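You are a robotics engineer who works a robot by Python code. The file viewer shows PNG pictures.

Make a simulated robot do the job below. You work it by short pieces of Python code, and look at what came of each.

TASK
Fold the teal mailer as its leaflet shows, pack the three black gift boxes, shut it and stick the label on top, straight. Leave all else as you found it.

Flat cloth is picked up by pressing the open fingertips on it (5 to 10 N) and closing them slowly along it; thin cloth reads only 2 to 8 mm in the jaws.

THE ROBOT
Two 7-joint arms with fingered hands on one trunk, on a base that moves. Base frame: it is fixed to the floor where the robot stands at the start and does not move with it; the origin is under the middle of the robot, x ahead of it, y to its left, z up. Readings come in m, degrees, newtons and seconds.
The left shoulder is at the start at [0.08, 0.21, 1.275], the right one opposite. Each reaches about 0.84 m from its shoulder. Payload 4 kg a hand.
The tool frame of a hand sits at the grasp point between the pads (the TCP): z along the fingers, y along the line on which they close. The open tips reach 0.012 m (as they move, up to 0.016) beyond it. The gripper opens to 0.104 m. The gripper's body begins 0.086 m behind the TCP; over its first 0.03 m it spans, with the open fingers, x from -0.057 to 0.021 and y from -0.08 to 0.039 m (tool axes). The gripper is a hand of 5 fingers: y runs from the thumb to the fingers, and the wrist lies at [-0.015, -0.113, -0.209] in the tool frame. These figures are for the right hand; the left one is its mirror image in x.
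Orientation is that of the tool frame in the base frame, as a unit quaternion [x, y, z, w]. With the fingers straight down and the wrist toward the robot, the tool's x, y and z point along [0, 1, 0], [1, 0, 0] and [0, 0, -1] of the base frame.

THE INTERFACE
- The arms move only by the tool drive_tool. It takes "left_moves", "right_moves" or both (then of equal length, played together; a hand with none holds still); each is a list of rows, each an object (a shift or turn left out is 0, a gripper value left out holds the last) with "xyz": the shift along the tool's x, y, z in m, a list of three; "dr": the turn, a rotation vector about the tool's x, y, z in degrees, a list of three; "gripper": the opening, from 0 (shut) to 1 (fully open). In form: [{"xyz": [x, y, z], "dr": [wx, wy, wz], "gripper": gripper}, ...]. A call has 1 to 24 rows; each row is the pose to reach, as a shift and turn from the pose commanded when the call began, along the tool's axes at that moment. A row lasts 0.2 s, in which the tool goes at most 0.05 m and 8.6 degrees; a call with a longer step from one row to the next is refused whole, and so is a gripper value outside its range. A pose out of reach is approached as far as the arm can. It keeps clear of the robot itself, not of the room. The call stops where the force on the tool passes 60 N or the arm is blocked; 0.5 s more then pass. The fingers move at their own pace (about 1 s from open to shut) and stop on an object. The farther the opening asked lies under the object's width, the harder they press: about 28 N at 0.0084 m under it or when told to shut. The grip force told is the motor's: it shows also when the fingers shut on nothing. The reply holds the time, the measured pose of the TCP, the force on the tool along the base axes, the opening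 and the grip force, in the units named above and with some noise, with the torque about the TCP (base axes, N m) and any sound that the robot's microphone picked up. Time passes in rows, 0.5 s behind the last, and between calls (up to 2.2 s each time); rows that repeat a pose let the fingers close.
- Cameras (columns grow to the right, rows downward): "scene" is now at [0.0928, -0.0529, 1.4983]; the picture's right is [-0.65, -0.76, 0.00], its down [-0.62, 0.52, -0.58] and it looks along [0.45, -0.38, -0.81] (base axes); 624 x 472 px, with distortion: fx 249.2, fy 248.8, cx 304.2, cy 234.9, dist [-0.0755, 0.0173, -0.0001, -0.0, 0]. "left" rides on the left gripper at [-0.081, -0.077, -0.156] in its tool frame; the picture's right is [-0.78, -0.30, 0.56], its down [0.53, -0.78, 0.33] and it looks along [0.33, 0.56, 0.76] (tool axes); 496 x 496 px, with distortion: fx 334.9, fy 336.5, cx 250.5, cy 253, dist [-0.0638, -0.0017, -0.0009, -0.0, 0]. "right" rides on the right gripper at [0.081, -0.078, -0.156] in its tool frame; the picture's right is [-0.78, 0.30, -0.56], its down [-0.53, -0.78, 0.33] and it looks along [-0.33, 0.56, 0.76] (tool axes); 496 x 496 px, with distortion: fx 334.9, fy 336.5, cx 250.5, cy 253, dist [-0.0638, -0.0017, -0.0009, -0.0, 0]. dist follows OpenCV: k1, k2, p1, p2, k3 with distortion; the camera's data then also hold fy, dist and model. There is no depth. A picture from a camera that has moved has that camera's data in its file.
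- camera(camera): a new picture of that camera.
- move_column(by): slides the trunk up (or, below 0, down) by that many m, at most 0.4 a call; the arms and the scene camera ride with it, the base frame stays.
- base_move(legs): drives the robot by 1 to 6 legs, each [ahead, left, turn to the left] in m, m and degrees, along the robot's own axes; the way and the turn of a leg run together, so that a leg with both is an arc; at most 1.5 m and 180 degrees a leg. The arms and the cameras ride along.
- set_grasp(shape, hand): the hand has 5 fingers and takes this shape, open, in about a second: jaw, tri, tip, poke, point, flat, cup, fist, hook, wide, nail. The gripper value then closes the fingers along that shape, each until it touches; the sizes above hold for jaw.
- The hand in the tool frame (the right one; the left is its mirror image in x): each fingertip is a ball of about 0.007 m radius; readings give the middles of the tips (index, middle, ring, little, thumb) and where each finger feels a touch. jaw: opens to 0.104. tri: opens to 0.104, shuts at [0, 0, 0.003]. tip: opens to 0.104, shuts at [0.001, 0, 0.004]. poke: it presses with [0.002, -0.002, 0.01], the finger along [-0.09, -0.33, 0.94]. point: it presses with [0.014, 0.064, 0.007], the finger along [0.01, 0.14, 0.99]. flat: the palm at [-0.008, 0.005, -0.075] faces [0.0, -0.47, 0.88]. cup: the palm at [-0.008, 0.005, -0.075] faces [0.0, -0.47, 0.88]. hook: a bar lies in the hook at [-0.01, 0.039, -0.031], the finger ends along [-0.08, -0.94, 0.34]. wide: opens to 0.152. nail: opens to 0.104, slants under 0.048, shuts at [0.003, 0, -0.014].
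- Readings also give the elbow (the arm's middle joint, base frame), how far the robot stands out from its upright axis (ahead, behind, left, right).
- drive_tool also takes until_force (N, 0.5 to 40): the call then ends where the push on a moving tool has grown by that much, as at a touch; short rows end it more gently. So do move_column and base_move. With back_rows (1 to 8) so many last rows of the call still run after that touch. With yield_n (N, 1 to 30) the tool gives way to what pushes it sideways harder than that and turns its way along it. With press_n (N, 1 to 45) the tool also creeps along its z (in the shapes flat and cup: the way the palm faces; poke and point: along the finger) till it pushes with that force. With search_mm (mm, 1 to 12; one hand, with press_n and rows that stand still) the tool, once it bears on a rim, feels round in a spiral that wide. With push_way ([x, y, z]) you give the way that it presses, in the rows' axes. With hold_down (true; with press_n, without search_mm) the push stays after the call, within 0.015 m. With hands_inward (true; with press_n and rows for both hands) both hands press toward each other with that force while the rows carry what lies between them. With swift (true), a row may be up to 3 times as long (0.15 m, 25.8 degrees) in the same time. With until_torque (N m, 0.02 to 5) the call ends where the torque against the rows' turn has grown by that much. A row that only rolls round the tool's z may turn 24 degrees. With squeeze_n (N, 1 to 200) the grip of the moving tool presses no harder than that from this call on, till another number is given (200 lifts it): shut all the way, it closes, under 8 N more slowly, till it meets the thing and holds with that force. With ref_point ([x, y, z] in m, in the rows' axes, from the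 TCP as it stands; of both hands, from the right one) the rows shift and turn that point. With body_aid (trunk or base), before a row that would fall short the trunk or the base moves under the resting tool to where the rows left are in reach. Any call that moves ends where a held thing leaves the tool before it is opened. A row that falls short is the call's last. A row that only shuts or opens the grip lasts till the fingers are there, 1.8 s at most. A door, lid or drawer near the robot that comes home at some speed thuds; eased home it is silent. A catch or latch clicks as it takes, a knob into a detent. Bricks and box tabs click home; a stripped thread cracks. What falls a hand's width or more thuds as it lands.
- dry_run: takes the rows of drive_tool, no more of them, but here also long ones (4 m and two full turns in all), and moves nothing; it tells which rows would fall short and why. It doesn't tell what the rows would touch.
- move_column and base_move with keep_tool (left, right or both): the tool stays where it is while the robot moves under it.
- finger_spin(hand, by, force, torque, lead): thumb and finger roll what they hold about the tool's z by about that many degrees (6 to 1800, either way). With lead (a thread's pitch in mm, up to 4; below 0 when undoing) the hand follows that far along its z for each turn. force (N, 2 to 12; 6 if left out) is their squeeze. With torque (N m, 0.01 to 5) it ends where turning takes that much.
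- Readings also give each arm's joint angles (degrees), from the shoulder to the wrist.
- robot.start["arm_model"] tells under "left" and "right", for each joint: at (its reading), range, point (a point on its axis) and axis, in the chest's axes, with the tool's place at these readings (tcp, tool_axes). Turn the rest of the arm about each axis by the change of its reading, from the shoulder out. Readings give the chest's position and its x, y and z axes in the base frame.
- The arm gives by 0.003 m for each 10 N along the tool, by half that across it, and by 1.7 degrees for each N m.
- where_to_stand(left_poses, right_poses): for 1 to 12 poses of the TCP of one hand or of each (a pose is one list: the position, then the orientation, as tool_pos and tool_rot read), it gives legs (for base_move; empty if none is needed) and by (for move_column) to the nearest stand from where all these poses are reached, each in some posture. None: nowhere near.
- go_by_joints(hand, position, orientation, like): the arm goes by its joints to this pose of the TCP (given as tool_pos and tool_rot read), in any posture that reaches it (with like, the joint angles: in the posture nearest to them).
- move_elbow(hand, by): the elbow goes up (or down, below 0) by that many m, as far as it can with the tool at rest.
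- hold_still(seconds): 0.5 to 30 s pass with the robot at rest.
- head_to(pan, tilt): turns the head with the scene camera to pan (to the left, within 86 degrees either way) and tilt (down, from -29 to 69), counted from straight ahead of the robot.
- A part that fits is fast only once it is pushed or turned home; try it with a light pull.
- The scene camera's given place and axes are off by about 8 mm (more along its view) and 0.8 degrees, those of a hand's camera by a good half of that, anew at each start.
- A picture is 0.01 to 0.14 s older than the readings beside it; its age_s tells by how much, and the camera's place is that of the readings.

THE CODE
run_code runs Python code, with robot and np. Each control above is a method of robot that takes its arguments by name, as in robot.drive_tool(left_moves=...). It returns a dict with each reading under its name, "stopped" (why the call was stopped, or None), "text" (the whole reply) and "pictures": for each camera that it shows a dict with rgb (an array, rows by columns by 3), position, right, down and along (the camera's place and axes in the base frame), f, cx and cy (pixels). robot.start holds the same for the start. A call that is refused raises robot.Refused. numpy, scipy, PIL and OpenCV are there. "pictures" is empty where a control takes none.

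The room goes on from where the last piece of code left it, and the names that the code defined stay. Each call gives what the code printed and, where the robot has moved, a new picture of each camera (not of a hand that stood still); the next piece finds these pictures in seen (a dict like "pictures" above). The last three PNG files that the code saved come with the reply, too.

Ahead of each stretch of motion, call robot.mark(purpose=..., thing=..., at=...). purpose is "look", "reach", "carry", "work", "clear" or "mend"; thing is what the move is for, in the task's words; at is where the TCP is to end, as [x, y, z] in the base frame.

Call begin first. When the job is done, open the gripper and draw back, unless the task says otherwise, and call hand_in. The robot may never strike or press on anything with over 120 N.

Request:
begin()

```text
The code runs in /workdir/runs/start0.
time: 0.0
left_tool_pos: [0.4198, -0.08, 0.9292]
left_tool_rot: [0.707, 0.707, 0.0, -0.001]
left_force: [0.0, 0.6, -0.1]
left_ft_torque: [0.02, -0.04, 0.01]
left_opening: 0.1037
left_finger_force: 0.1
left_shape: jaw
left_fingertips: [[-0.0062, 0.0579, 0.003], [0.0109, 0.0591, 0.0044], [0.0281, 0.0597, -0.0001], [0.0432, 0.0574, -0.0197], [0.0001, -0.0589, 0.0025]]
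left_joint angles: [-55.1, 22.2, 5.7, 93.9, -29.4, -89.6, 42.5]
left_elbow: [0.1313, 0.1303, 0.9899]
right_tool_pos: [0.3052, -0.4265, 0.9978]
right_tool_rot: [0.707, 0.707, 0.0, -0.001]
right_force: [0.3, 0.8, -1.0]
right_ft_torque: [0.01, 0.0, 0.0]
right_opening: 0.1036
right_finger_force: 0.1
right_shape: jaw
right_fingertips: [[0.0059, 0.0573, 0.0029], [-0.0111, 0.0583, 0.005], [-0.0278, 0.0592, 0.0013], [-0.0432, 0.0564, -0.019], [-0.0004, -0.059, 0.0011]]
right_joint angles: [47.9, 15.8, 18.5, 120.3, 31.9, -115.2, -47.4]
right_elbow: [0.1269, -0.2533, 0.9812]
trunk travel left (down, up): [-0.65, 0.19]
robot x, y, heading: [0.0022, -0.0026, 0.0]
stands out: [0.497, 0.27, 0.298, 0.492]
chest position: [0.0014, -0.0027, 1.2749]
chest axes: [[1.0, 0.0, -0.0016], [0.0, 1.0, 0.0012], [0.0016, -0.0012, 1.0]]
head pan, tilt: [-40.2, 54.2]
at 0 s; pictures: scene, right, left
```

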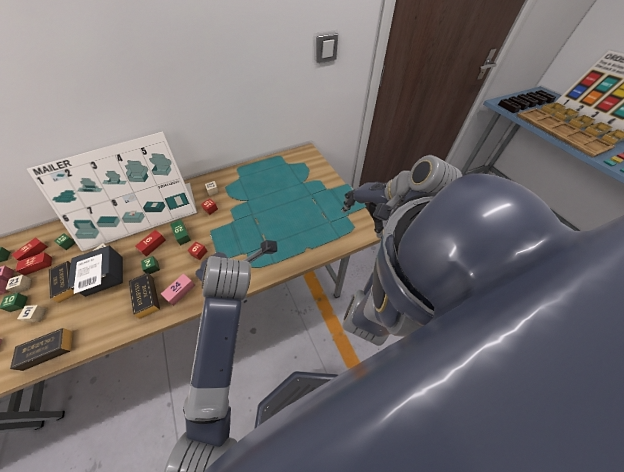

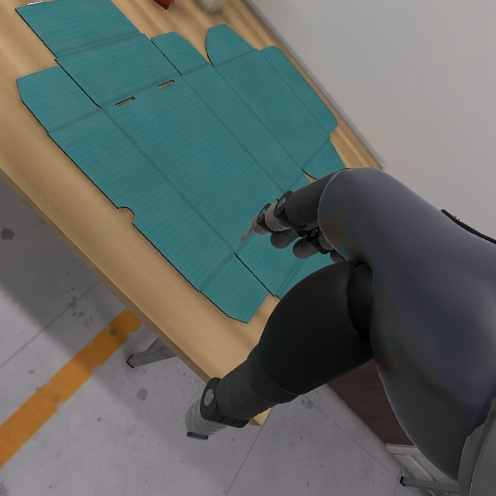

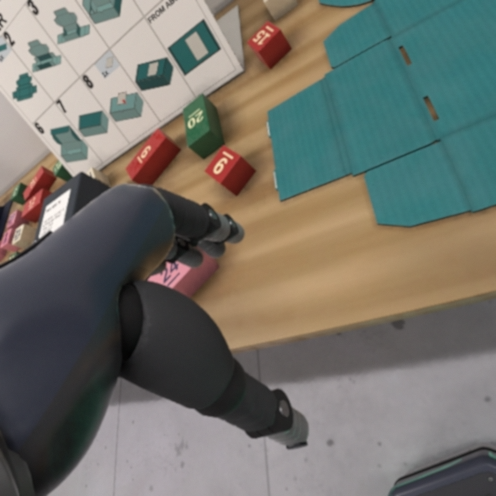

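```python
import numpy as np, cv2
from PIL import Image
print(robot.start.keys())
P=robot.start['pictures']
for k,v in P.items():
    print(k,{a:(b if a!='rgb' else b.shape) for a,b in v.items()})
print(robot.start['arm_model'])
def save(img,name,box=None,s=3):
    im=Image.fromarray(img)
    if box: im=im.crop(box)
    im=im.resize((int(im.width*s),int(im.height*s)),Image.LANCZOS)
    im.save(name)
save(P['scene']['rgb'],'a.png',(0,110,220,270),5)
save(P['left']['rgb'],'b.png',(0,0,260,200),4)
save(P['scene']['rgb'],'c.png',(0,120,400,400),3)
```

```text
dict_keys(['stopped', 'text', 'time', 'left_tool_pos', 'left_tool_rot', 'left_force', 'left_ft_torque', 'left_opening', 'left_finger_force', 'left_shape', 'left_fingertips', 'left_joint angles', 'left_elbow', 'right_tool_pos', 'right_tool_rot', 'right_force', 'right_ft_torque', 'right_opening', 'right_finger_force', 'right_shape', 'right_fingertips', 'right_joint angles', 'right_elbow', 'trunk travel left (down, up)', 'robot x, y, heading', 'stands out', 'chest position', 'chest axes', 'head pan, tilt', 'pictures', 'arm_model'])
scene {'position': array([ 0.0928, -0.0529,  1.4983]), 'right': array([-6.453e-01, -7.639e-01,  1.000e-04]), 'down': array([-0.6205,  0.5241, -0.5833]), 'along': array([ 0.4455, -0.3765, -0.8122]), 'f': 249.2, 'cx': 304.2, 'cy': 234.9, 'fy': 248.8, 'dist': array([-0.0755,  0.0173, -0.0001, -0.    ,  0.    ]), 'model': 'radial', 'age_s': 0.125, 'rgb': (472, 624, 3)}
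right {'position': array([ 0.2282, -0.3459,  1.1547]), 'right': array([ 0.2963, -0.7769,  0.5556]), 'down': array([-0.7773, -0.5341, -0.3324]), 'along': array([ 0.555 , -0.3334, -0.7621]), 'f': 334.9, 'cx': 250.5, 'cy': 253.0, 'fy': 336.5, 'dist': array([-0.0638, -0.0017, -0.0009, -0.    ,  0.    ]), 'model': 'radial', 'age_s': 0.11, 'rgb': (496, 496, 3)}
left {'position': array([ 0.3425, -0.1624,  1.0853]), 'right': array([-0.2953, -0.7765, -0.5567]), 'down': array([-0.7774,  0.5341, -0.3324]), 'along': array([ 0.5554,  0.3345, -0.7613]), 'f': 334.9, 'cx': 250.5, 'cy': 253.0, 'fy': 336.5, 'dist': array([-0.0638, -0.0017, -0.0009, -0.    ,  0.    ]), 'model': 'radial', 'age_s': 0.126, 'rgb': (496, 496, 3)}
{'left': {'at': [-55.09, 22.19, 5.69, 93.9, -29.37, -89.57, 42.55], 'range': [[-107.0, 107.0], [-66.0, 124.0], [-147.0, 147.0], [2.0, 147.0], [-164.0, 164.0], [-115.0, 115.0], [-172.0, 172.0]], 'point': [[0.0779, 0.2116, 0.07], [0.078, 0.2116, 0.0], [0.0975, 0.1836, -0.0833], [0.1311, 0.1323, -0.2852], [0.1827, 0.0746, -0.225], [0.3034, -0.0633, -0.1353], [0.3457, -0.0633, -0.1911]], 'axis': [[-0.0016, 0.0012, 1.0], [-0.8201, -0.5722, -0.0006], [-0.2176, 0.3108, 0.9252], [-0.7635, -0.6447, 0.037], [-0.5918, 0.6756, -0.4397], [-0.5386, -0.7373, -0.4079], [-0.6042, 0.0005, 0.7968]], 'slides': [False, False, False, False, False, False, False], 'tcp': [0.4175, -0.0784, -0.3442], 'tool_axes': [[-0.0003, 1.0, -0.0009], [1.0, 0.0003, 0.003], [0.003, -0.0009, -1.0]]}, 'right': {'at': [47.94, 15.84, 18.48, 120.29, 31.89, -115.2, -47.39], 'range': [[-107.0, 107.0], [-66.0, 124.0], [-147.0, 147.0], [2.0, 147.0], [-164.0, 164.0], [-115.0, 115.0], [-172.0, 172.0]], 'point': [[0.0778, -0.2084, 0.0705], [0.078, -0.2084, 0.0005], [0.0946, -0.2268, -0.0861], [0.1258, -0.2518, -0.2932],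 [0.141, -0.3032, -0.2111], [0.1882, -0.4389, -0.0663], [0.2304, -0.439, -0.1221]], 'axis': [[0.0016, -0.0012, -1.0], [-0.7424, -0.67, -0.0004], [0.1844, -0.2038, -0.9615], [-0.9083, -0.4091, -0.0875], [0.2313, -0.6653, 0.7099], [-0.587, -0.6773, -0.4435], [0.6035, -0.001, -0.7973]], 'slides': [False, False, False, False, False, False, False], 'tcp': [0.3021, -0.4241, -0.2752], 'tool_axes': [[0.0003, 1.0, -0.001], [1.0, -0.0003, 0.0022], [0.0022, -0.001, -1.0]]}}
at 0 s; pictures: a.png, b.png, c.png
```

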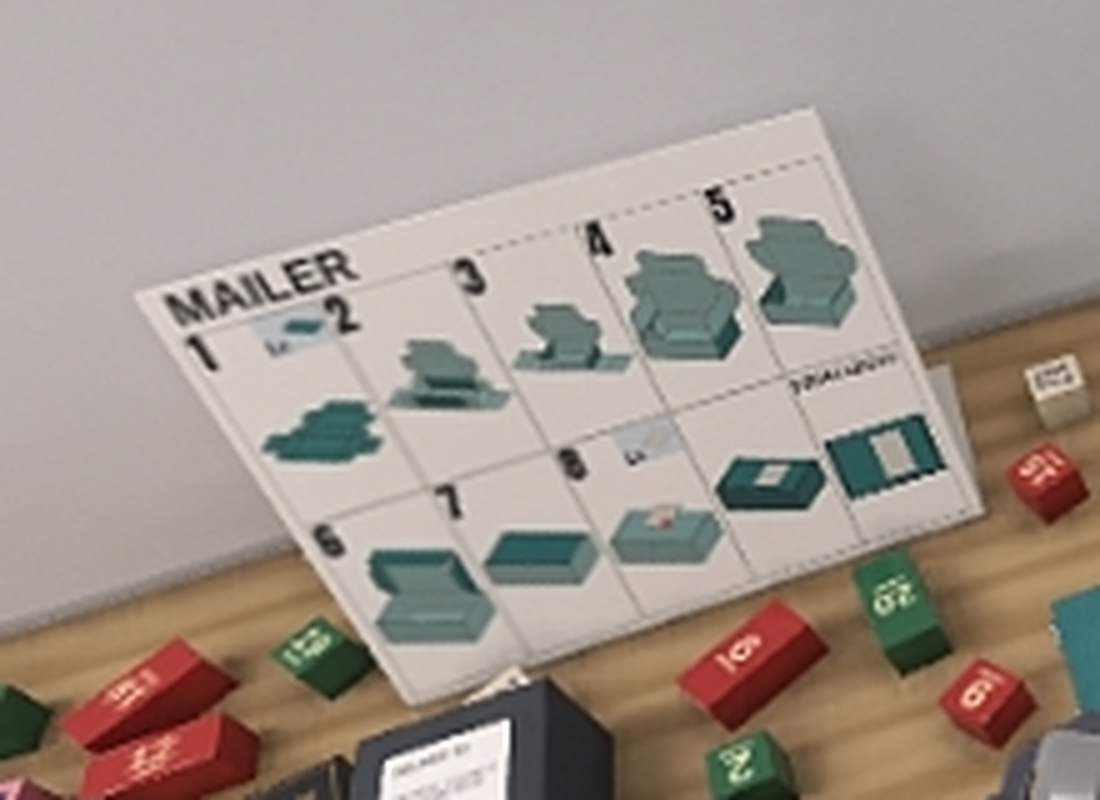

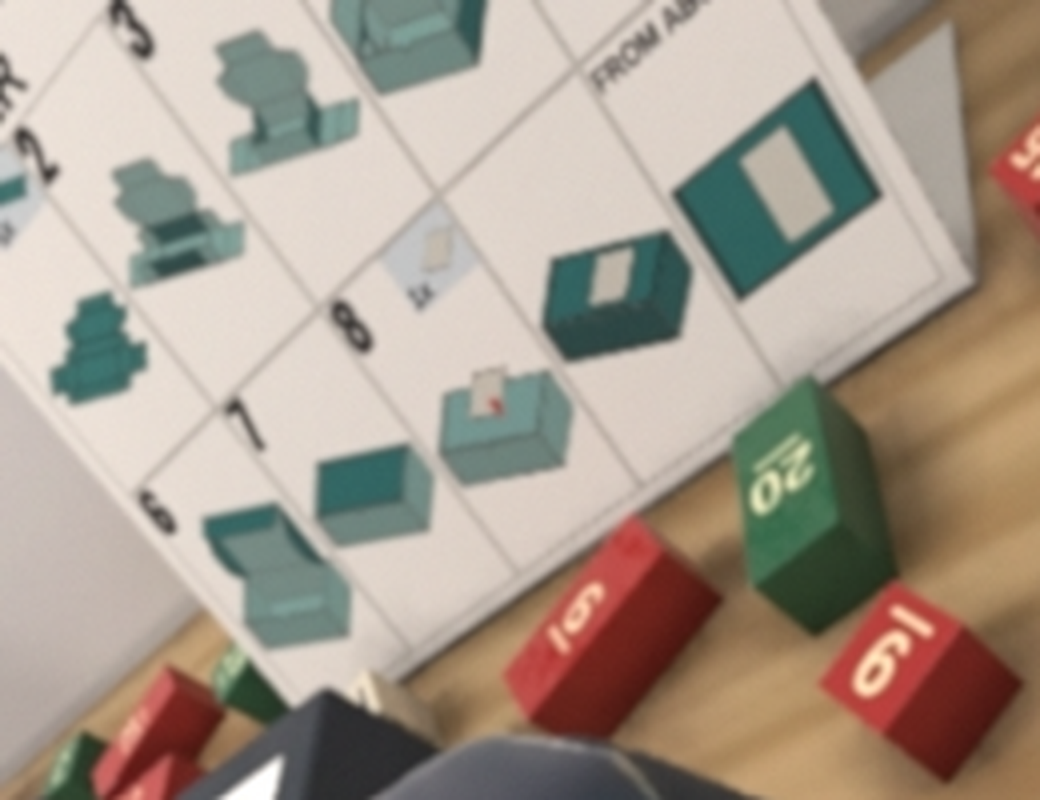

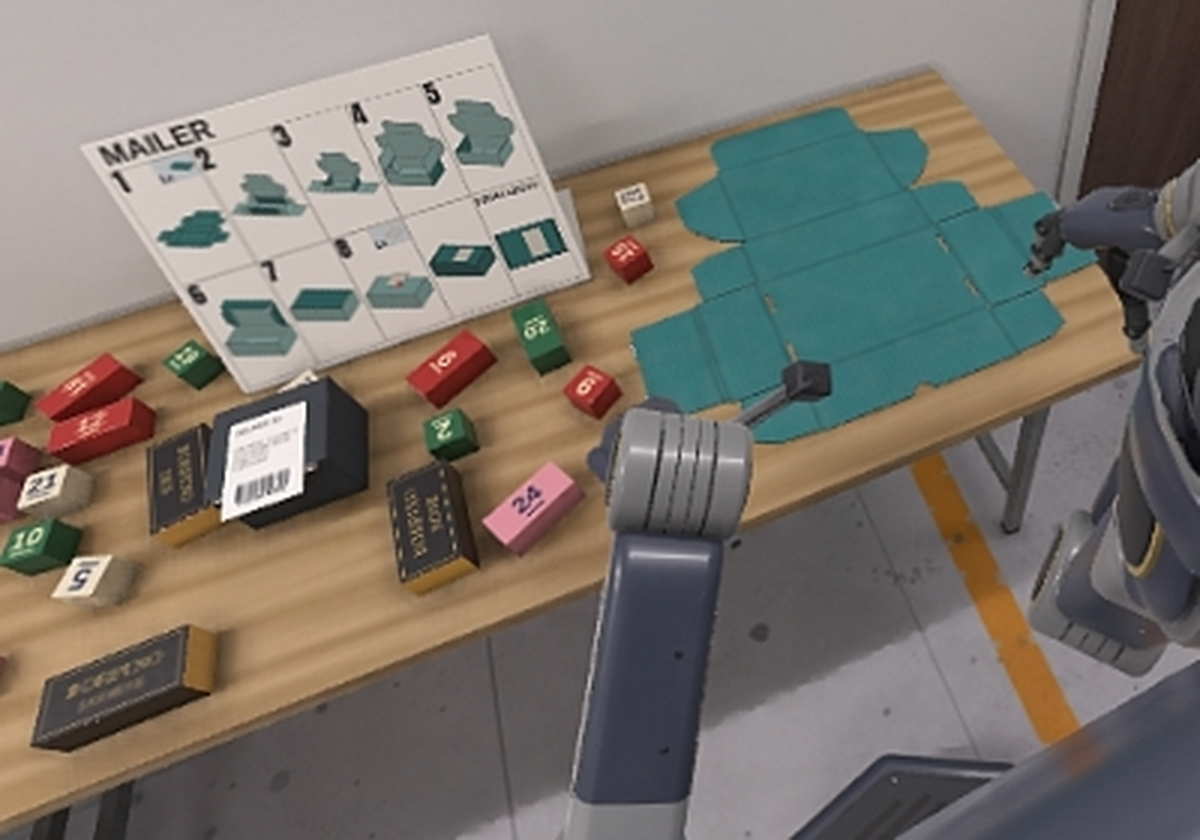

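```python
from scipy.spatial.transform import Rotation as Rot
from scipy.optimize import least_squares
def KD(c):
    return np.array([[c['f'],0,c['cx']],[0,c['fy'],c['cy']],[0,0,1.]]), np.array(c['dist'],float)
def Rc(c):
    return np.array([c['right'],c['down'],c['along']],float)
def ray(c,u,v):
    K,D=KD(c)
    p=cv2.undistortPointsIter(np.array([[[u,v]]],float),K,D,None,None,(cv2.TERM_CRITERIA_COUNT|cv2.TERM_CRITERIA_EPS,50,1e-9))[0,0]
    d=Rc(c).T@np.array([p[0],p[1],1.]); return np.array(c['position'],float), d/np.linalg.norm(d)
def onz(c,u,v,z):
    o,d=ray(c,u,v); return o+d*(z-o[2])/d[2]
def proj(c,X):
    X=np.atleast_2d(np.array(X,float)); K,D=KD(c)
    Y=(X-c['position'])@Rc(c).T
    x=Y[:,0]/Y[:,2]; y=Y[:,1]/Y[:,2]; r2=x*x+y*y
    k=1+D[0]*r2+D[1]*r2**2+D[4]*r2**3
    xd=x*k+2*D[2]*x*y+D[3]*(r2+2*x*x); yd=y*k+D[2]*(r2+2*y*y)+2*D[3]*x*y
    return np.stack([K[0,0]*xd+K[0,2],K[1,1]*yd+K[1,2]],1)
def tri(obs):
    A=np.zeros((3,3));b=np.zeros(3);rs=[]
    for c,u,v in obs:
        o,d=ray(c,u,v); M=np.eye(3)-np.outer(d,d);A+=M;b+=M@o;rs.append((o,M))
    X=np.linalg.solve(A,b); return X,[round(float(np.linalg.norm(M@(X-o))),4) for o,M in rs]
def ortho(c,z,xr,yr,res=0.001):
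    xs=np.arange(xr[1],xr[0],-res); ys=np.arange(yr[1],yr[0],-res)
    Y,X=np.meshgrid(ys,xs)
    pts=np.stack([X.ravel(),Y.ravel(),np.full(X.size,z)],1)
    uv=proj(c,pts).astype(np.float32)
    Yc=(pts-c['position'])@Rc(c).T
    bad=(Yc[:,2]<0.02)|(np.hypot(Yc[:,0],Yc[:,1])/np.maximum(Yc[:,2],1e-6)>1.9)
    uv[bad]=-10
    return cv2.remap(c['rgb'],uv[:,0].reshape(X.shape),uv[:,1].reshape(X.shape),cv2.INTER_CUBIC)
def grid(img,xr,yr,res,step=0.05):
    img=img.copy()
    for x in np.arange(np.ceil(xr[0]/step)*step,xr[1],step):
        r=int(round((xr[1]-x)/res)); cv2.line(img,(0,r),(12,r),(255,255,0),1); cv2.putText(img,'%.2f'%x,(14,r+4),0,0.4,(255,255,0),1)
        for y in np.arange(np.ceil(yr[0]/step)*step,yr[1],step):
            cc=int(round((yr[1]-y)/res)); cv2.drawMarker(img,(cc,r),(255,0,255),cv2.MARKER_CROSS,5,1)
    for y in np.arange(np.ceil(yr[0]/step)*step,yr[1],step):
        cc=int(round((yr[1]-y)/res)); cv2.putText(img,'%.2f'%y,(cc-16,12),0,0.4,(255,255,0),1)
    return img
np.set_printoptions(precision=4,suppress=True)
save(P['right']['rgb'],'a.png',(0,0,400,340),3)
save(P['left']['rgb'],'b.png',(200,0,496,300),4)
save(P['scene']['rgb'],'c.png',(190,135,390,285),6)
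```

```text
at 0 s; pictures: a.png, b.png, c.png
```

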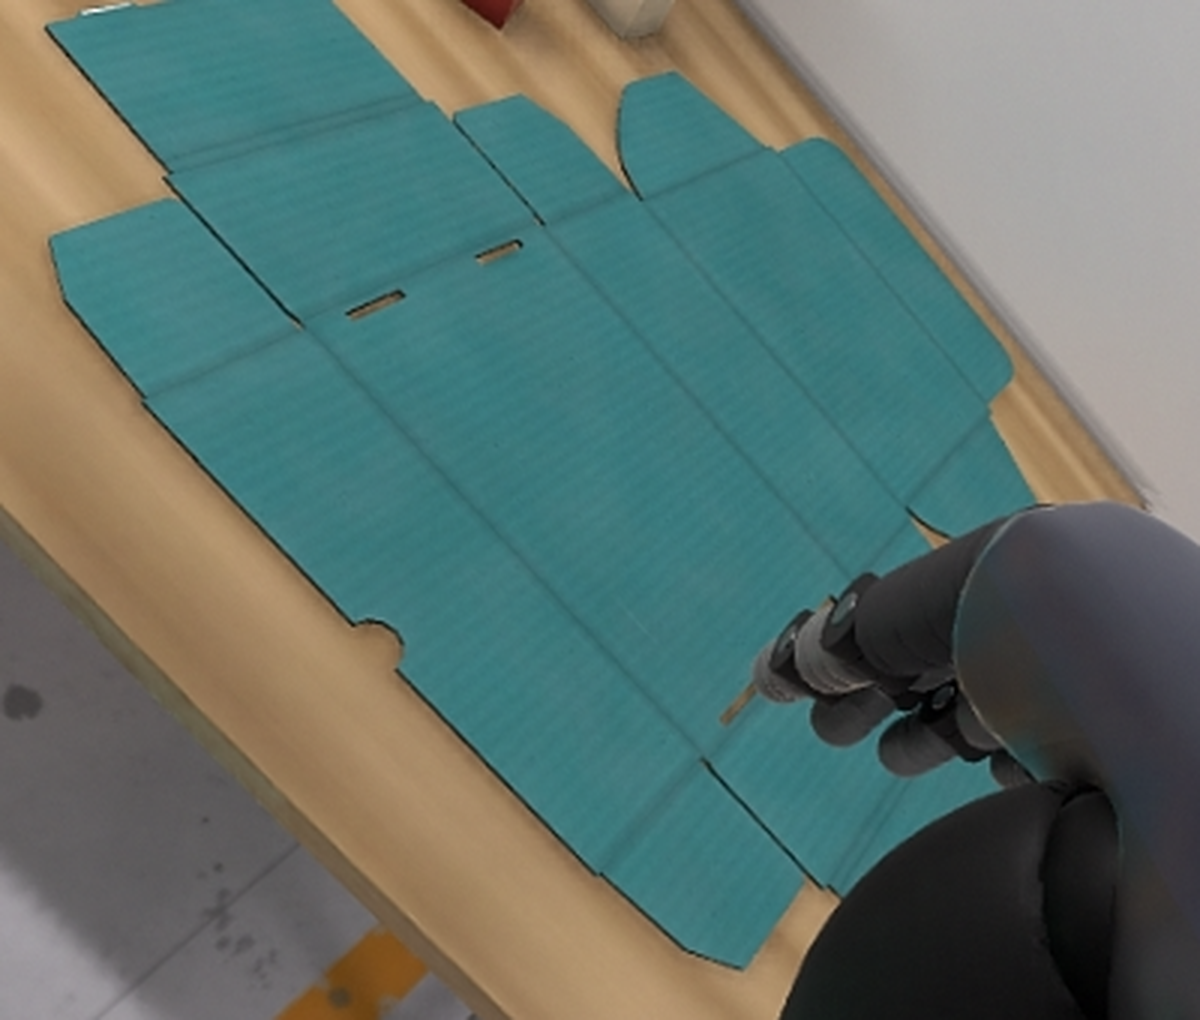

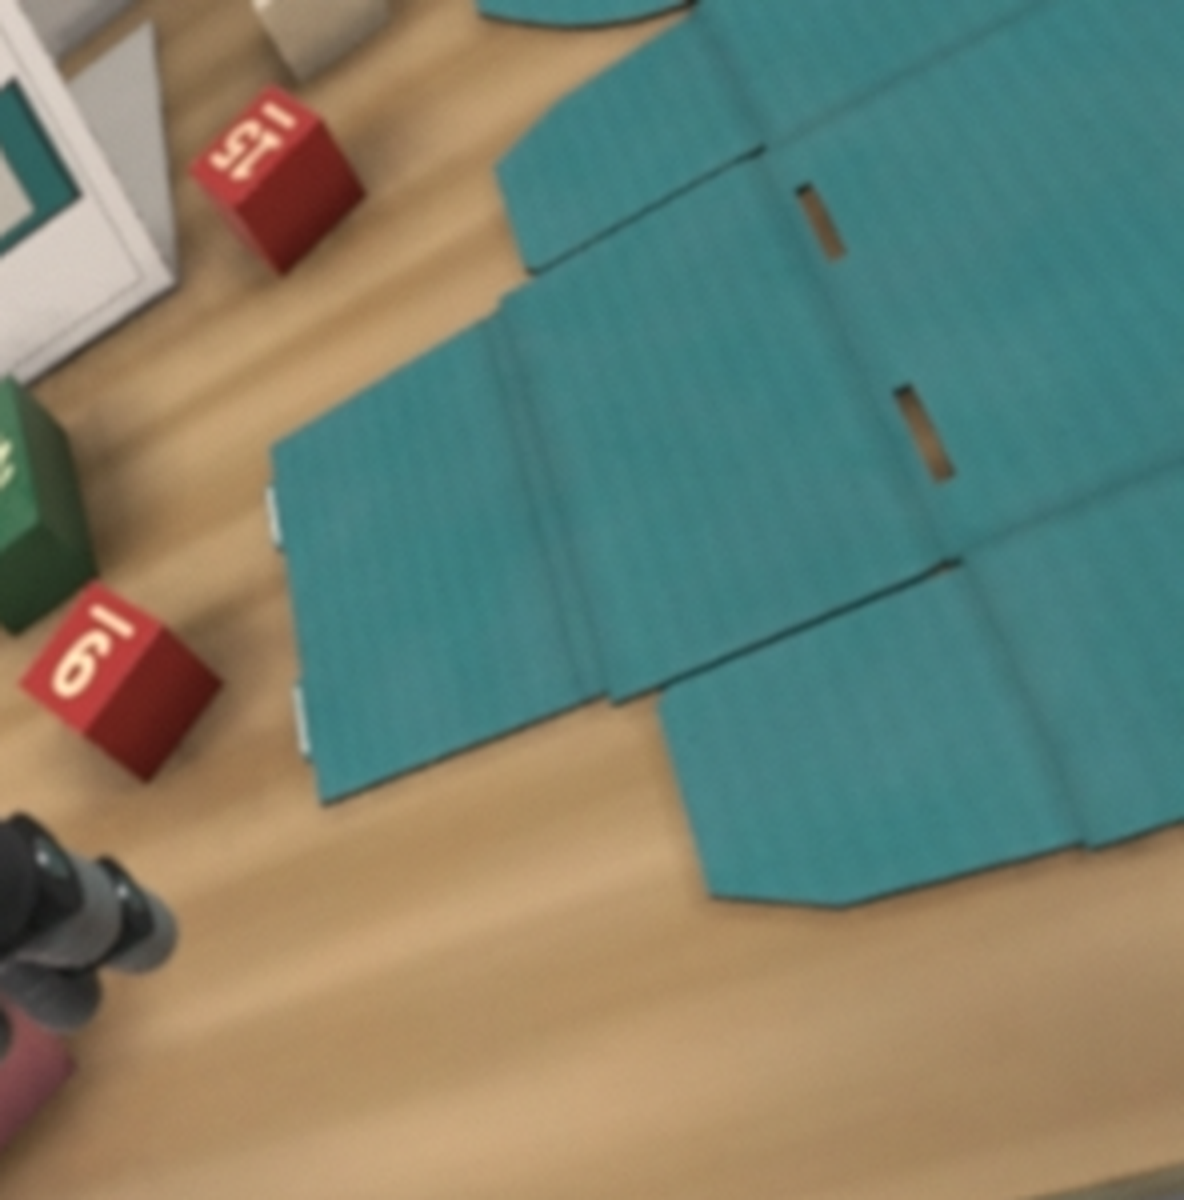

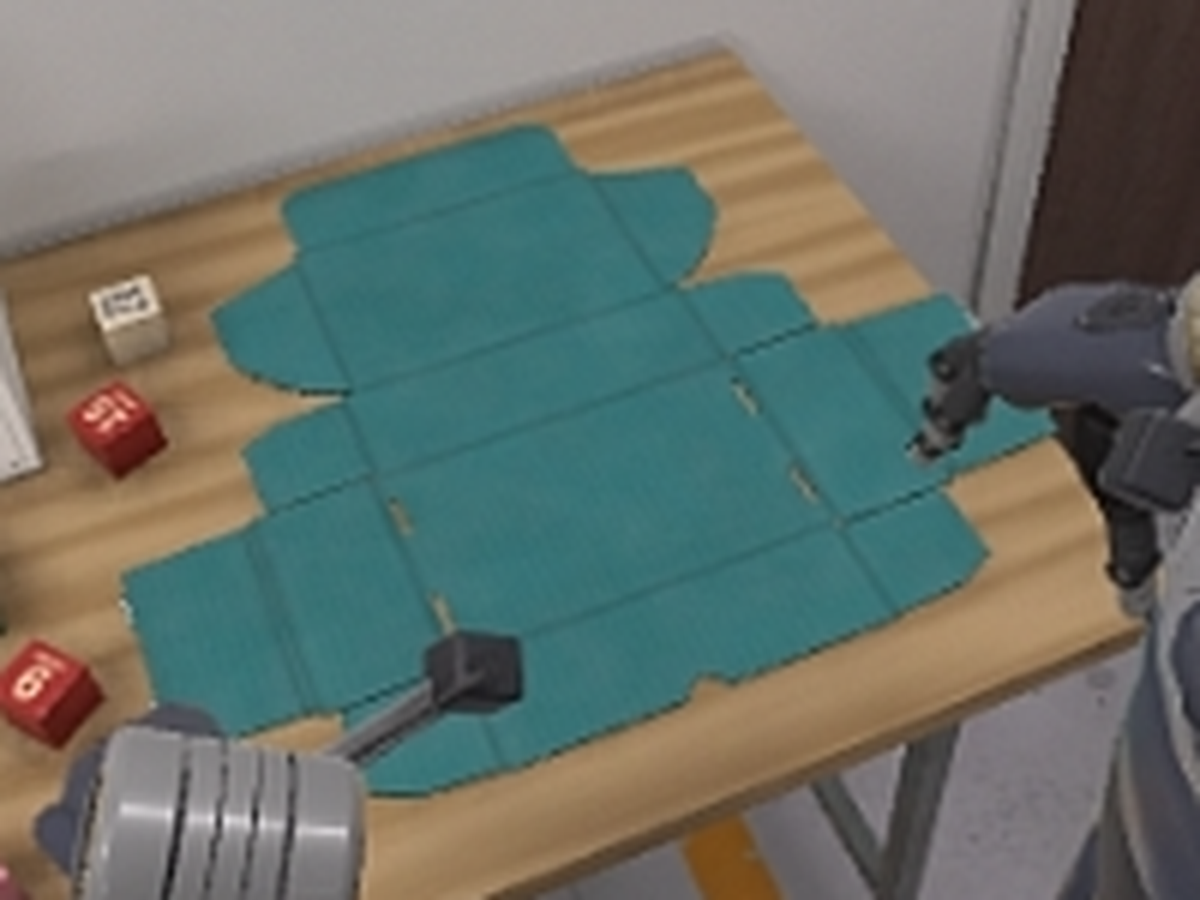

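```python
S,Rr,L=P['scene'],P['right'],P['left']
def px(u,v,box,s): return (box[0]+(u+0.5)/s-0.5, box[1]+(v+0.5)/s-0.5)
r=lambda u,v:(Rr,)+px(u,v,(0,0),3)
l=lambda u,v:(L,)+px(u,v,(200,0),4)
s=lambda u,v:(S,)+px(u,v,(190,135),6)
pts={'slotLfar':[r(499,252),l(822,222),s(400,515)],
'slotLnear':[r(375,305),l(925,433),s(441,612)],
'earLfront':[r(50,240),l(712,895)],
'innerLnear':[r(47,25),l(325,803)],
'earLback':[r(522,95),l(497,168),s(243,450)],
'cornerLfar':[r(543,224),l(765,148),s(372,476)],
'cornerRnear':[r(705,760),s(840,523)],
'notch':[r(385,625),s(710,680)],
'earRfront':[r(743,968),s(990,550)],
'lidflapL':[r(672,70),s(211,316)]}
for k,v in pts.items():
    print(k,*tri(v)); 
    if len(v)==3: print('   hands only',*tri(v[:2]))
```

```text
slotLfar [ 0.6258 -0.2804  0.8198] [0.0023, 0.0021, 0.0034]
   hands only [ 0.6319 -0.2811  0.8166] [0.0002, 0.0002]
slotLnear [ 0.5525 -0.2591  0.8192] [0.0015, 0.002, 0.0032]
   hands only [ 0.5557 -0.2594  0.8179] [0.0002, 0.0002]
earLfront [ 0.487  -0.1652  0.8171] [0.0005, 0.0005]
innerLnear [ 0.5701 -0.0993  0.8195] [0.0001, 0.0001]
earLback [ 0.7313 -0.2366  0.8202] [0.0037, 0.0017, 0.0042]
   hands only [ 0.7418 -0.2373  0.8155] [0.0007, 0.0007]
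cornerLfar [ 0.6629 -0.2859  0.8187] [0.0029, 0.0016, 0.0038]
   hands only [ 0.6689 -0.2872  0.8162] [0.0004, 0.0004]
cornerRnear [ 0.4465 -0.4654  0.8329] [0.0024, 0.0024]
notch [ 0.4123 -0.3364  0.8392] [0.0037, 0.0037]
earRfront [ 0.3709 -0.506   0.8467] [0.0014, 0.0014]
lidflapL [ 0.8465 -0.2812  0.8216] [0.0047, 0.0047]
at 0 s; pictures: none, as the robot has not moved
```

```python
xr=(0.30,0.95);yr=(-0.75,-0.05);res=0.0006
for n,c in (('a',Rr),('b',L)):
    Image.fromarray(grid(ortho(c,0.818,xr,yr,res),xr,yr,res)).save(n+'.png')
xr2=(0.25,1.2);yr2=(-0.8,0.7)
Image.fromarray(grid(ortho(S,0.818,xr2,yr2,0.001),xr2,yr2,0.001,0.1)).save('c.png')
```

```text
at 0 s; pictures: a.png, b.png, c.png
```

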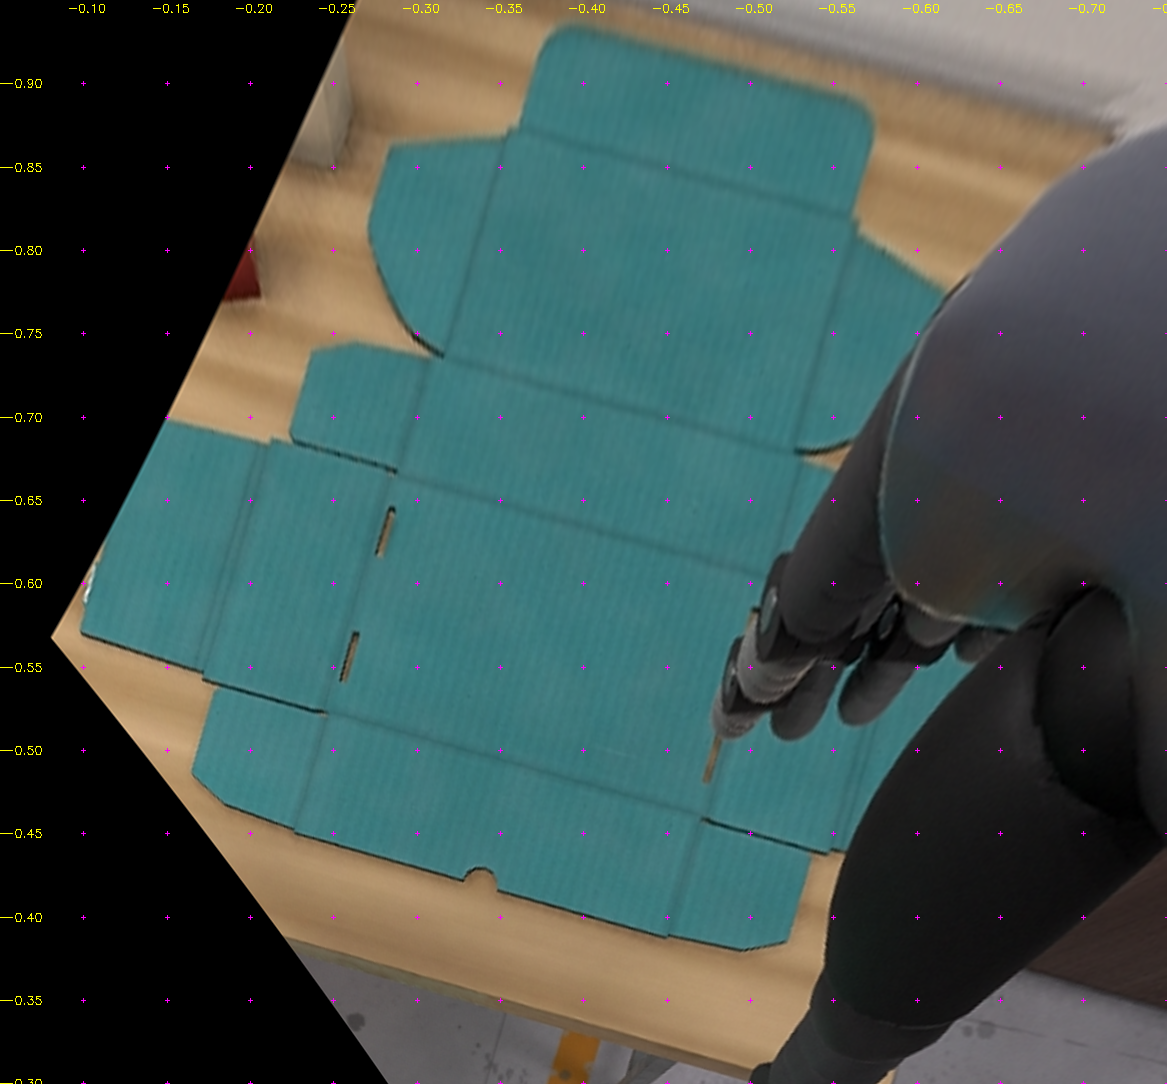

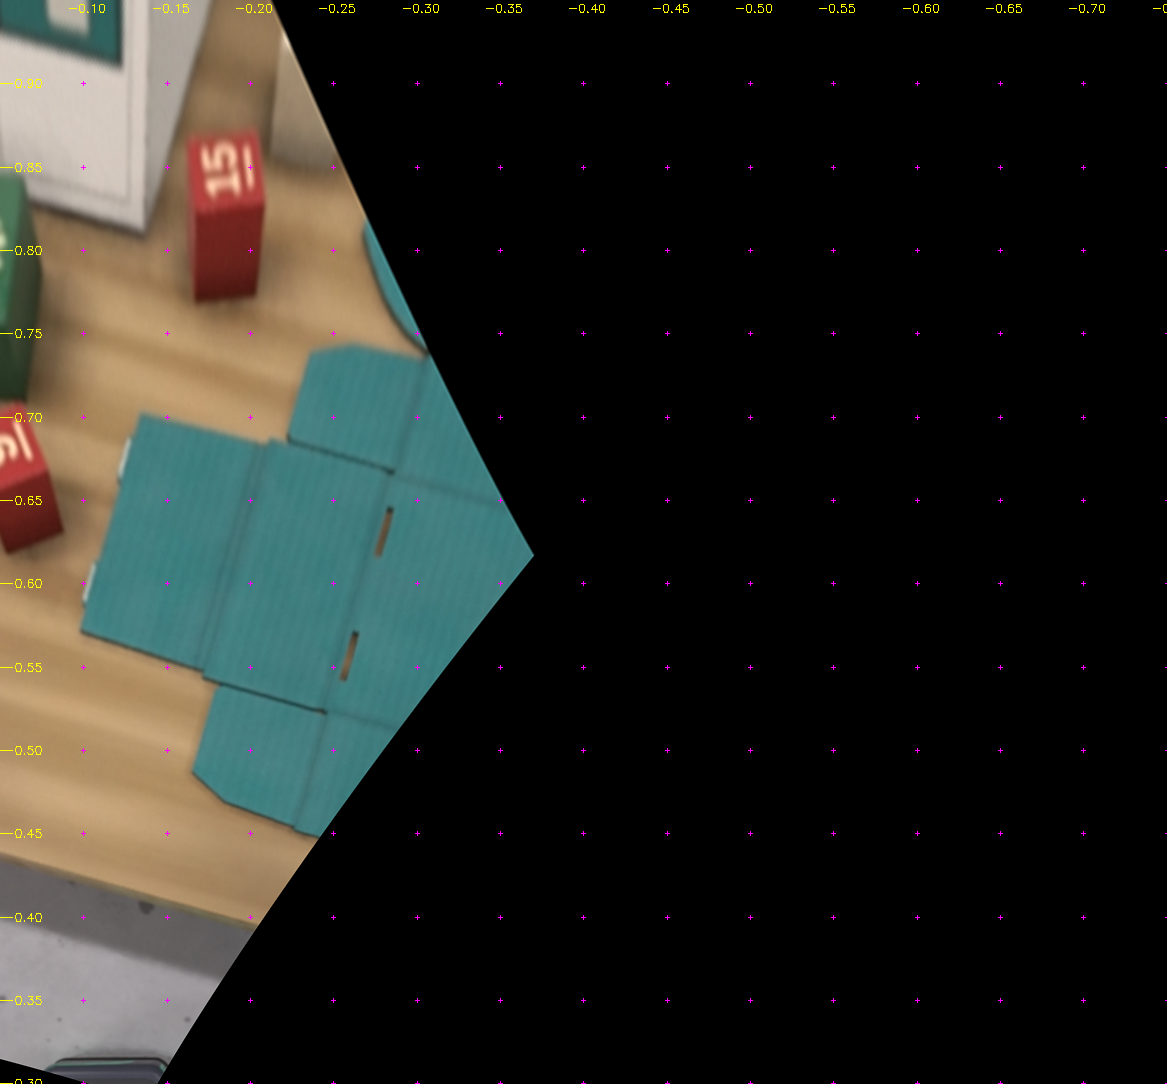

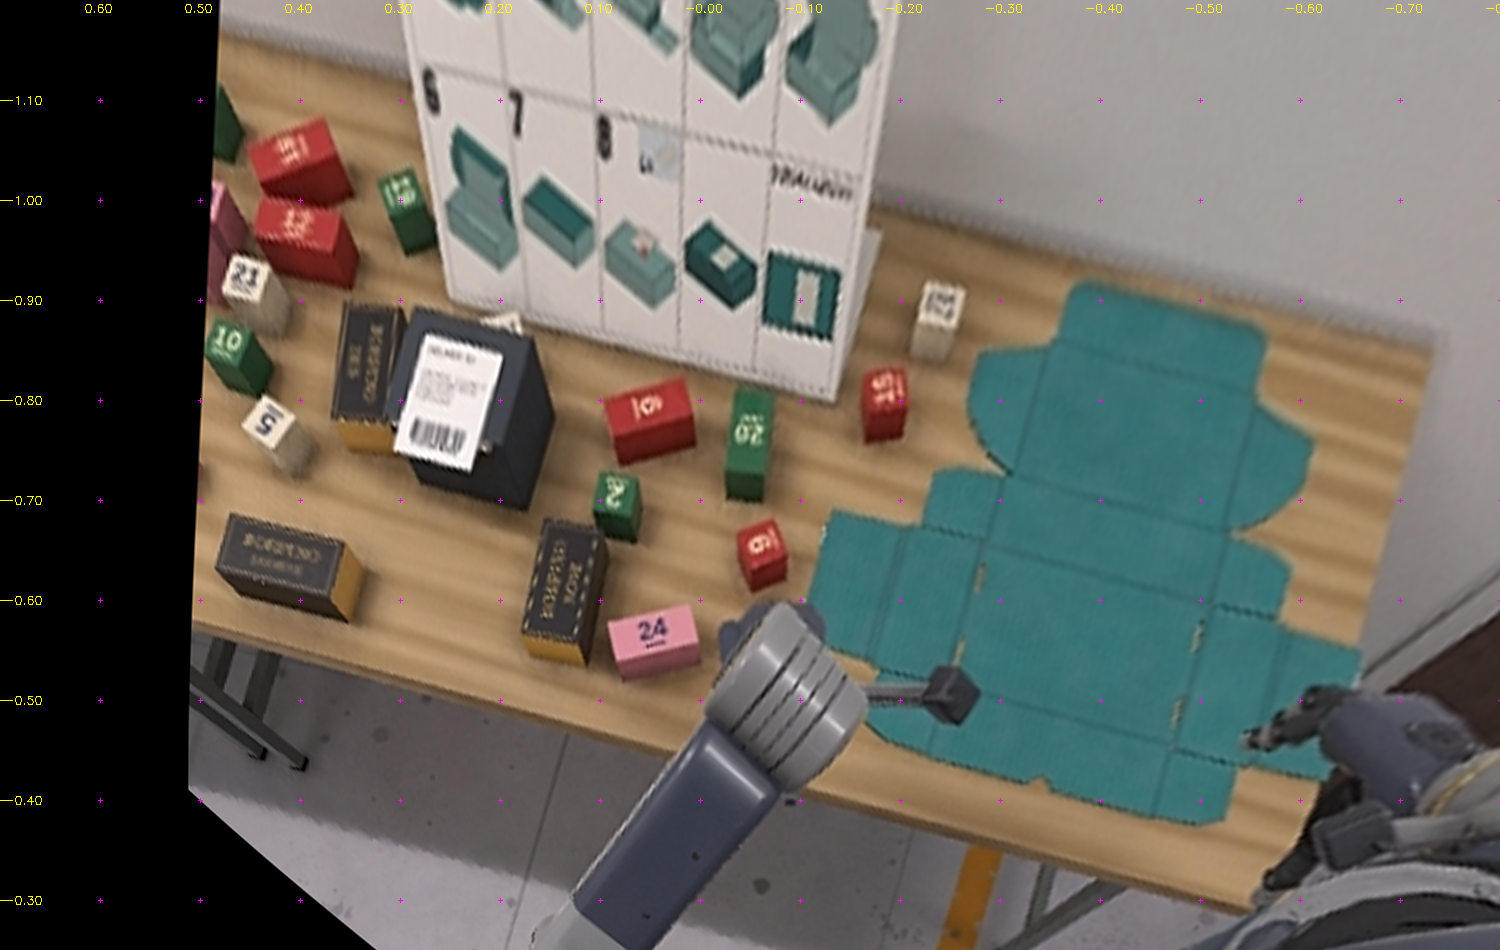

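```python
def cam(name,n=1):
    acc=None
    for i in range(n):
        r_=robot.camera(camera=name); c=r_['pictures'][name]
        acc=c['rgb'].astype(float) if acc is None else acc+c['rgb']
    c=dict(c); c['rgb']=np.clip(acc/n+0.5,0,255).astype(np.uint8); return c
S1=cam('scene',4); L1=cam('left',4)
print(robot.camera(camera='scene')['time'])
src=np.float32([px(133,290,(0,110),5),px(815,105,(0,110),5),px(985,515,(0,110),5),px(410,705,(0,110),5)])
dst=np.float32([[20,20],[1480,20],[1480,900],[20,900]])
H=cv2.getPerspectiveTransform(src,dst)
Image.fromarray(cv2.warpPerspective(S1['rgb'],H,(1500,920),flags=cv2.INTER_LANCZOS4)).save('a.png')
im=Image.fromarray(L1['rgb']).crop((0,0,250,180)).resize((1500,1080),Image.LANCZOS).rotate(-25,expand=False,resample=Image.BICUBIC); im.save('b.png')
```

```text
Traceback (most recent call last):
  File "code5", line 9, in <module>
    print(robot.camera(camera='scene')['time'])
          ~~~~~~~~~~~~~~~~~~~~~~~~~~~~^^^^^^^^
KeyError: 'time'
at 0 s; pictures: none, as the robot has not moved
```

```python
print(robot.camera(camera='scene')['text'])
src=np.float32([px(133,290,(0,110),5),px(815,105,(0,110),5),px(985,515,(0,110),5),px(410,705,(0,110),5)])
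dst=np.float32([[20,20],[1480,20],[1480,900],[20,900]])
H=cv2.getPerspectiveTransform(src,dst)
Image.fromarray(cv2.warpPerspective(S1['rgb'],H,(1500,920),flags=cv2.INTER_LANCZOS4)).save('a.png')
im=Image.fromarray(L1['rgb']).crop((0,0,250,180)).resize((1500,1080),Image.LANCZOS).rotate(-25,expand=False,resample=Image.BICUBIC); im.save('b.png')
```

```text
taken
at 0 s; pictures: a.png, b.png
```

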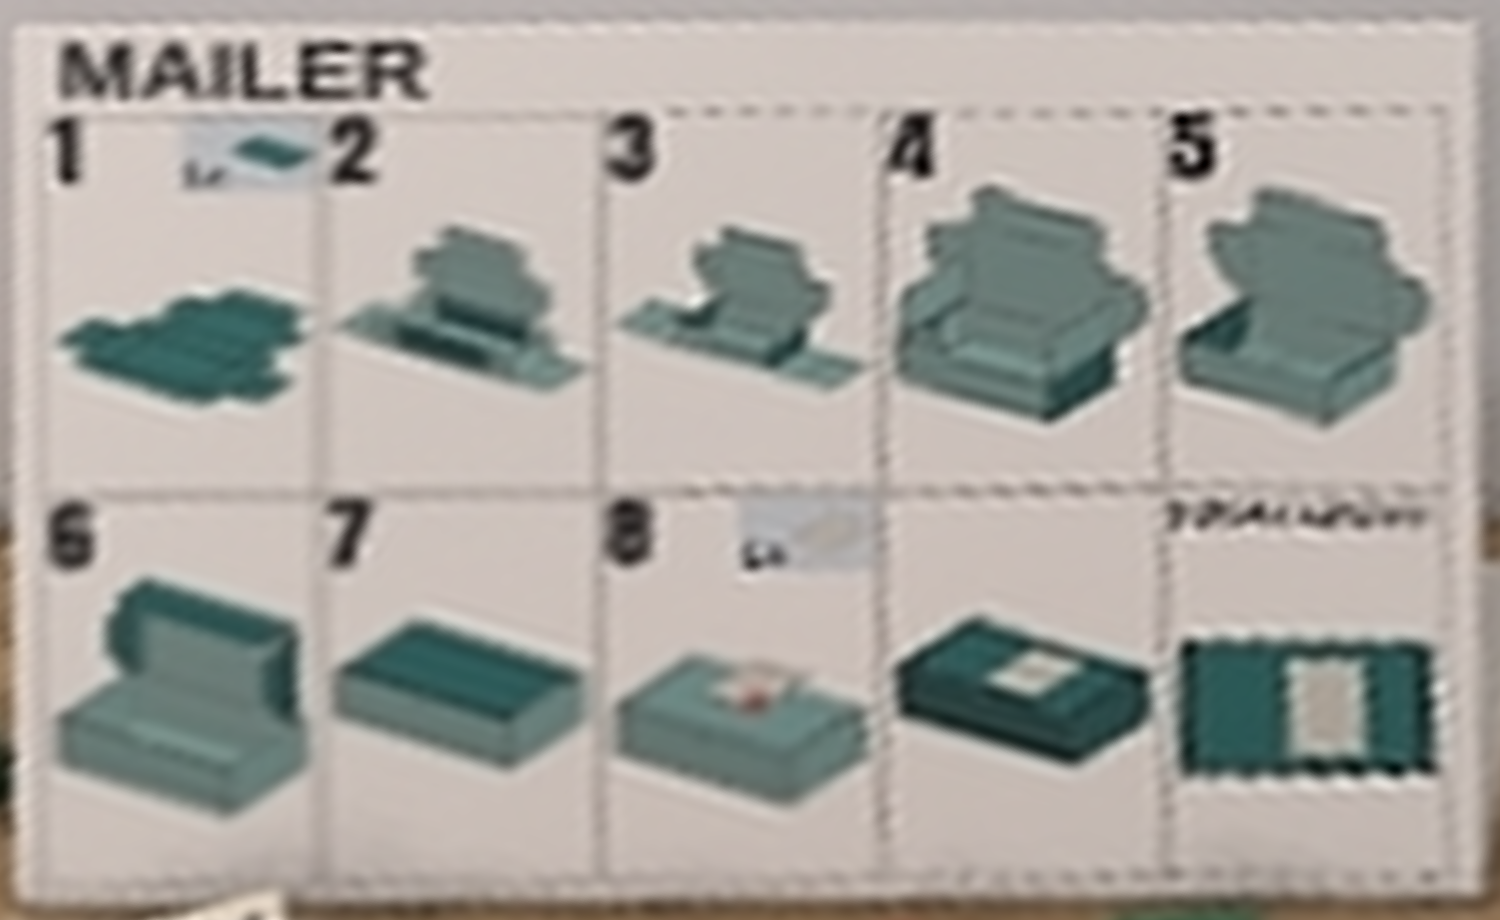

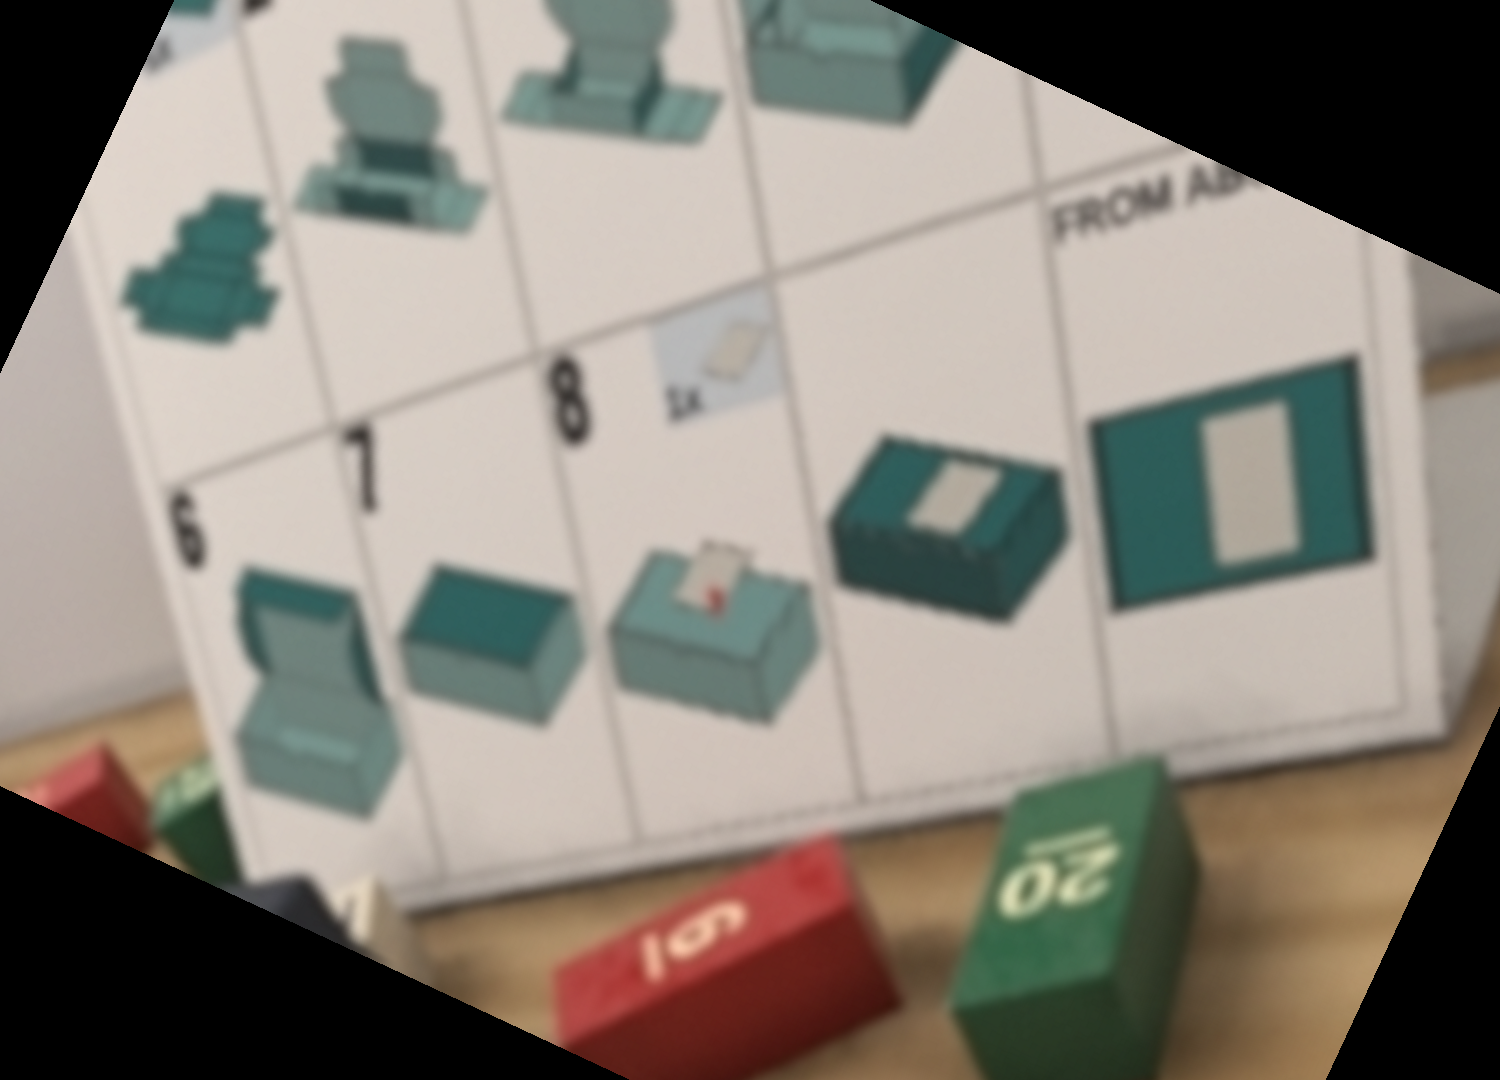

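```python
print([m for m in dir(robot) if not m.startswith('_')])
for nm,(u,v,z) in {'leg foot':(337,296,0),'blue tbl':(485,102,0.8),'blue tbl2':(620,175,0.8),'blue foot':(465,178,0.0),'door bot':(357,190,0),'left foot':(60,415,0),'base corner':(295,373,0.2),'base c2':(260,405,0.2)}.items():
    print(nm,onz(S,u,v,z))
# mailer frame
TH=np.radians(-16.0); O=np.array([0.5627,-0.380,0.0])
def Rz(a): return Rot.from_euler('z',a,degrees=True).as_matrix()
def Ry(a): return Rot.from_euler('y',a,degrees=True).as_matrix()
def Rx(a): return Rot.from_euler('x',a,degrees=True).as_matrix()
RM=Rz(-16.0)
def W(p): return O+RM@np.array(p,float)
def M(p): return RM.T@(np.array(p,float)-O)
def orthoM(c,z,ur,vr,res=0.001,g=0.05):
    us=np.arange(ur[1],ur[0],-res); vs=np.arange(vr[1],vr[0],-res)
    V,U=np.meshgrid(vs,us)
    pts=np.stack([U.ravel(),V.ravel(),np.full(U.size,z)],1)@RM.T+O
    uv=proj(c,pts).astype(np.float32)
    Yc=(pts-c['position'])@Rc(c).T
    bad=(Yc[:,2]<0.02)|(np.hypot(Yc[:,0],Yc[:,1])/np.maximum(Yc[:,2],1e-6)>1.9)
    uv[bad]=-10
    im=cv2.remap(c['rgb'],uv[:,0].reshape(U.shape),uv[:,1].reshape(U.shape),cv2.INTER_CUBIC)
    return grid(im,ur,vr,res,g) if g else im
Image.fromarray(orthoM(Rr,0.818,(-0.25,0.4),(-0.3,0.3),0.0005)).save('a.png')
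print(M([0,0,0]),M(onz(S,337,296,0)))
```

```text
['Refused', 'start']
leg foot [ 0.4168 -0.5984  0.    ]
blue tbl [ 0.528  -1.8731  0.8   ]
blue tbl2 [-0.2063 -1.7135  0.8   ]
blue foot [ 0.4517 -2.2987  0.    ]
door bot [ 0.985  -1.3987  0.    ]
left foot [0.8524 0.9476 0.    ]
base corner [ 0.2261 -0.1096  0.2   ]
base c2 [0.2244 0.0907 0.2   ]
[-0.6456  0.2102  0.    ] [-0.0801 -0.2502  0.    ]
at 0 s; pictures: a.png
```

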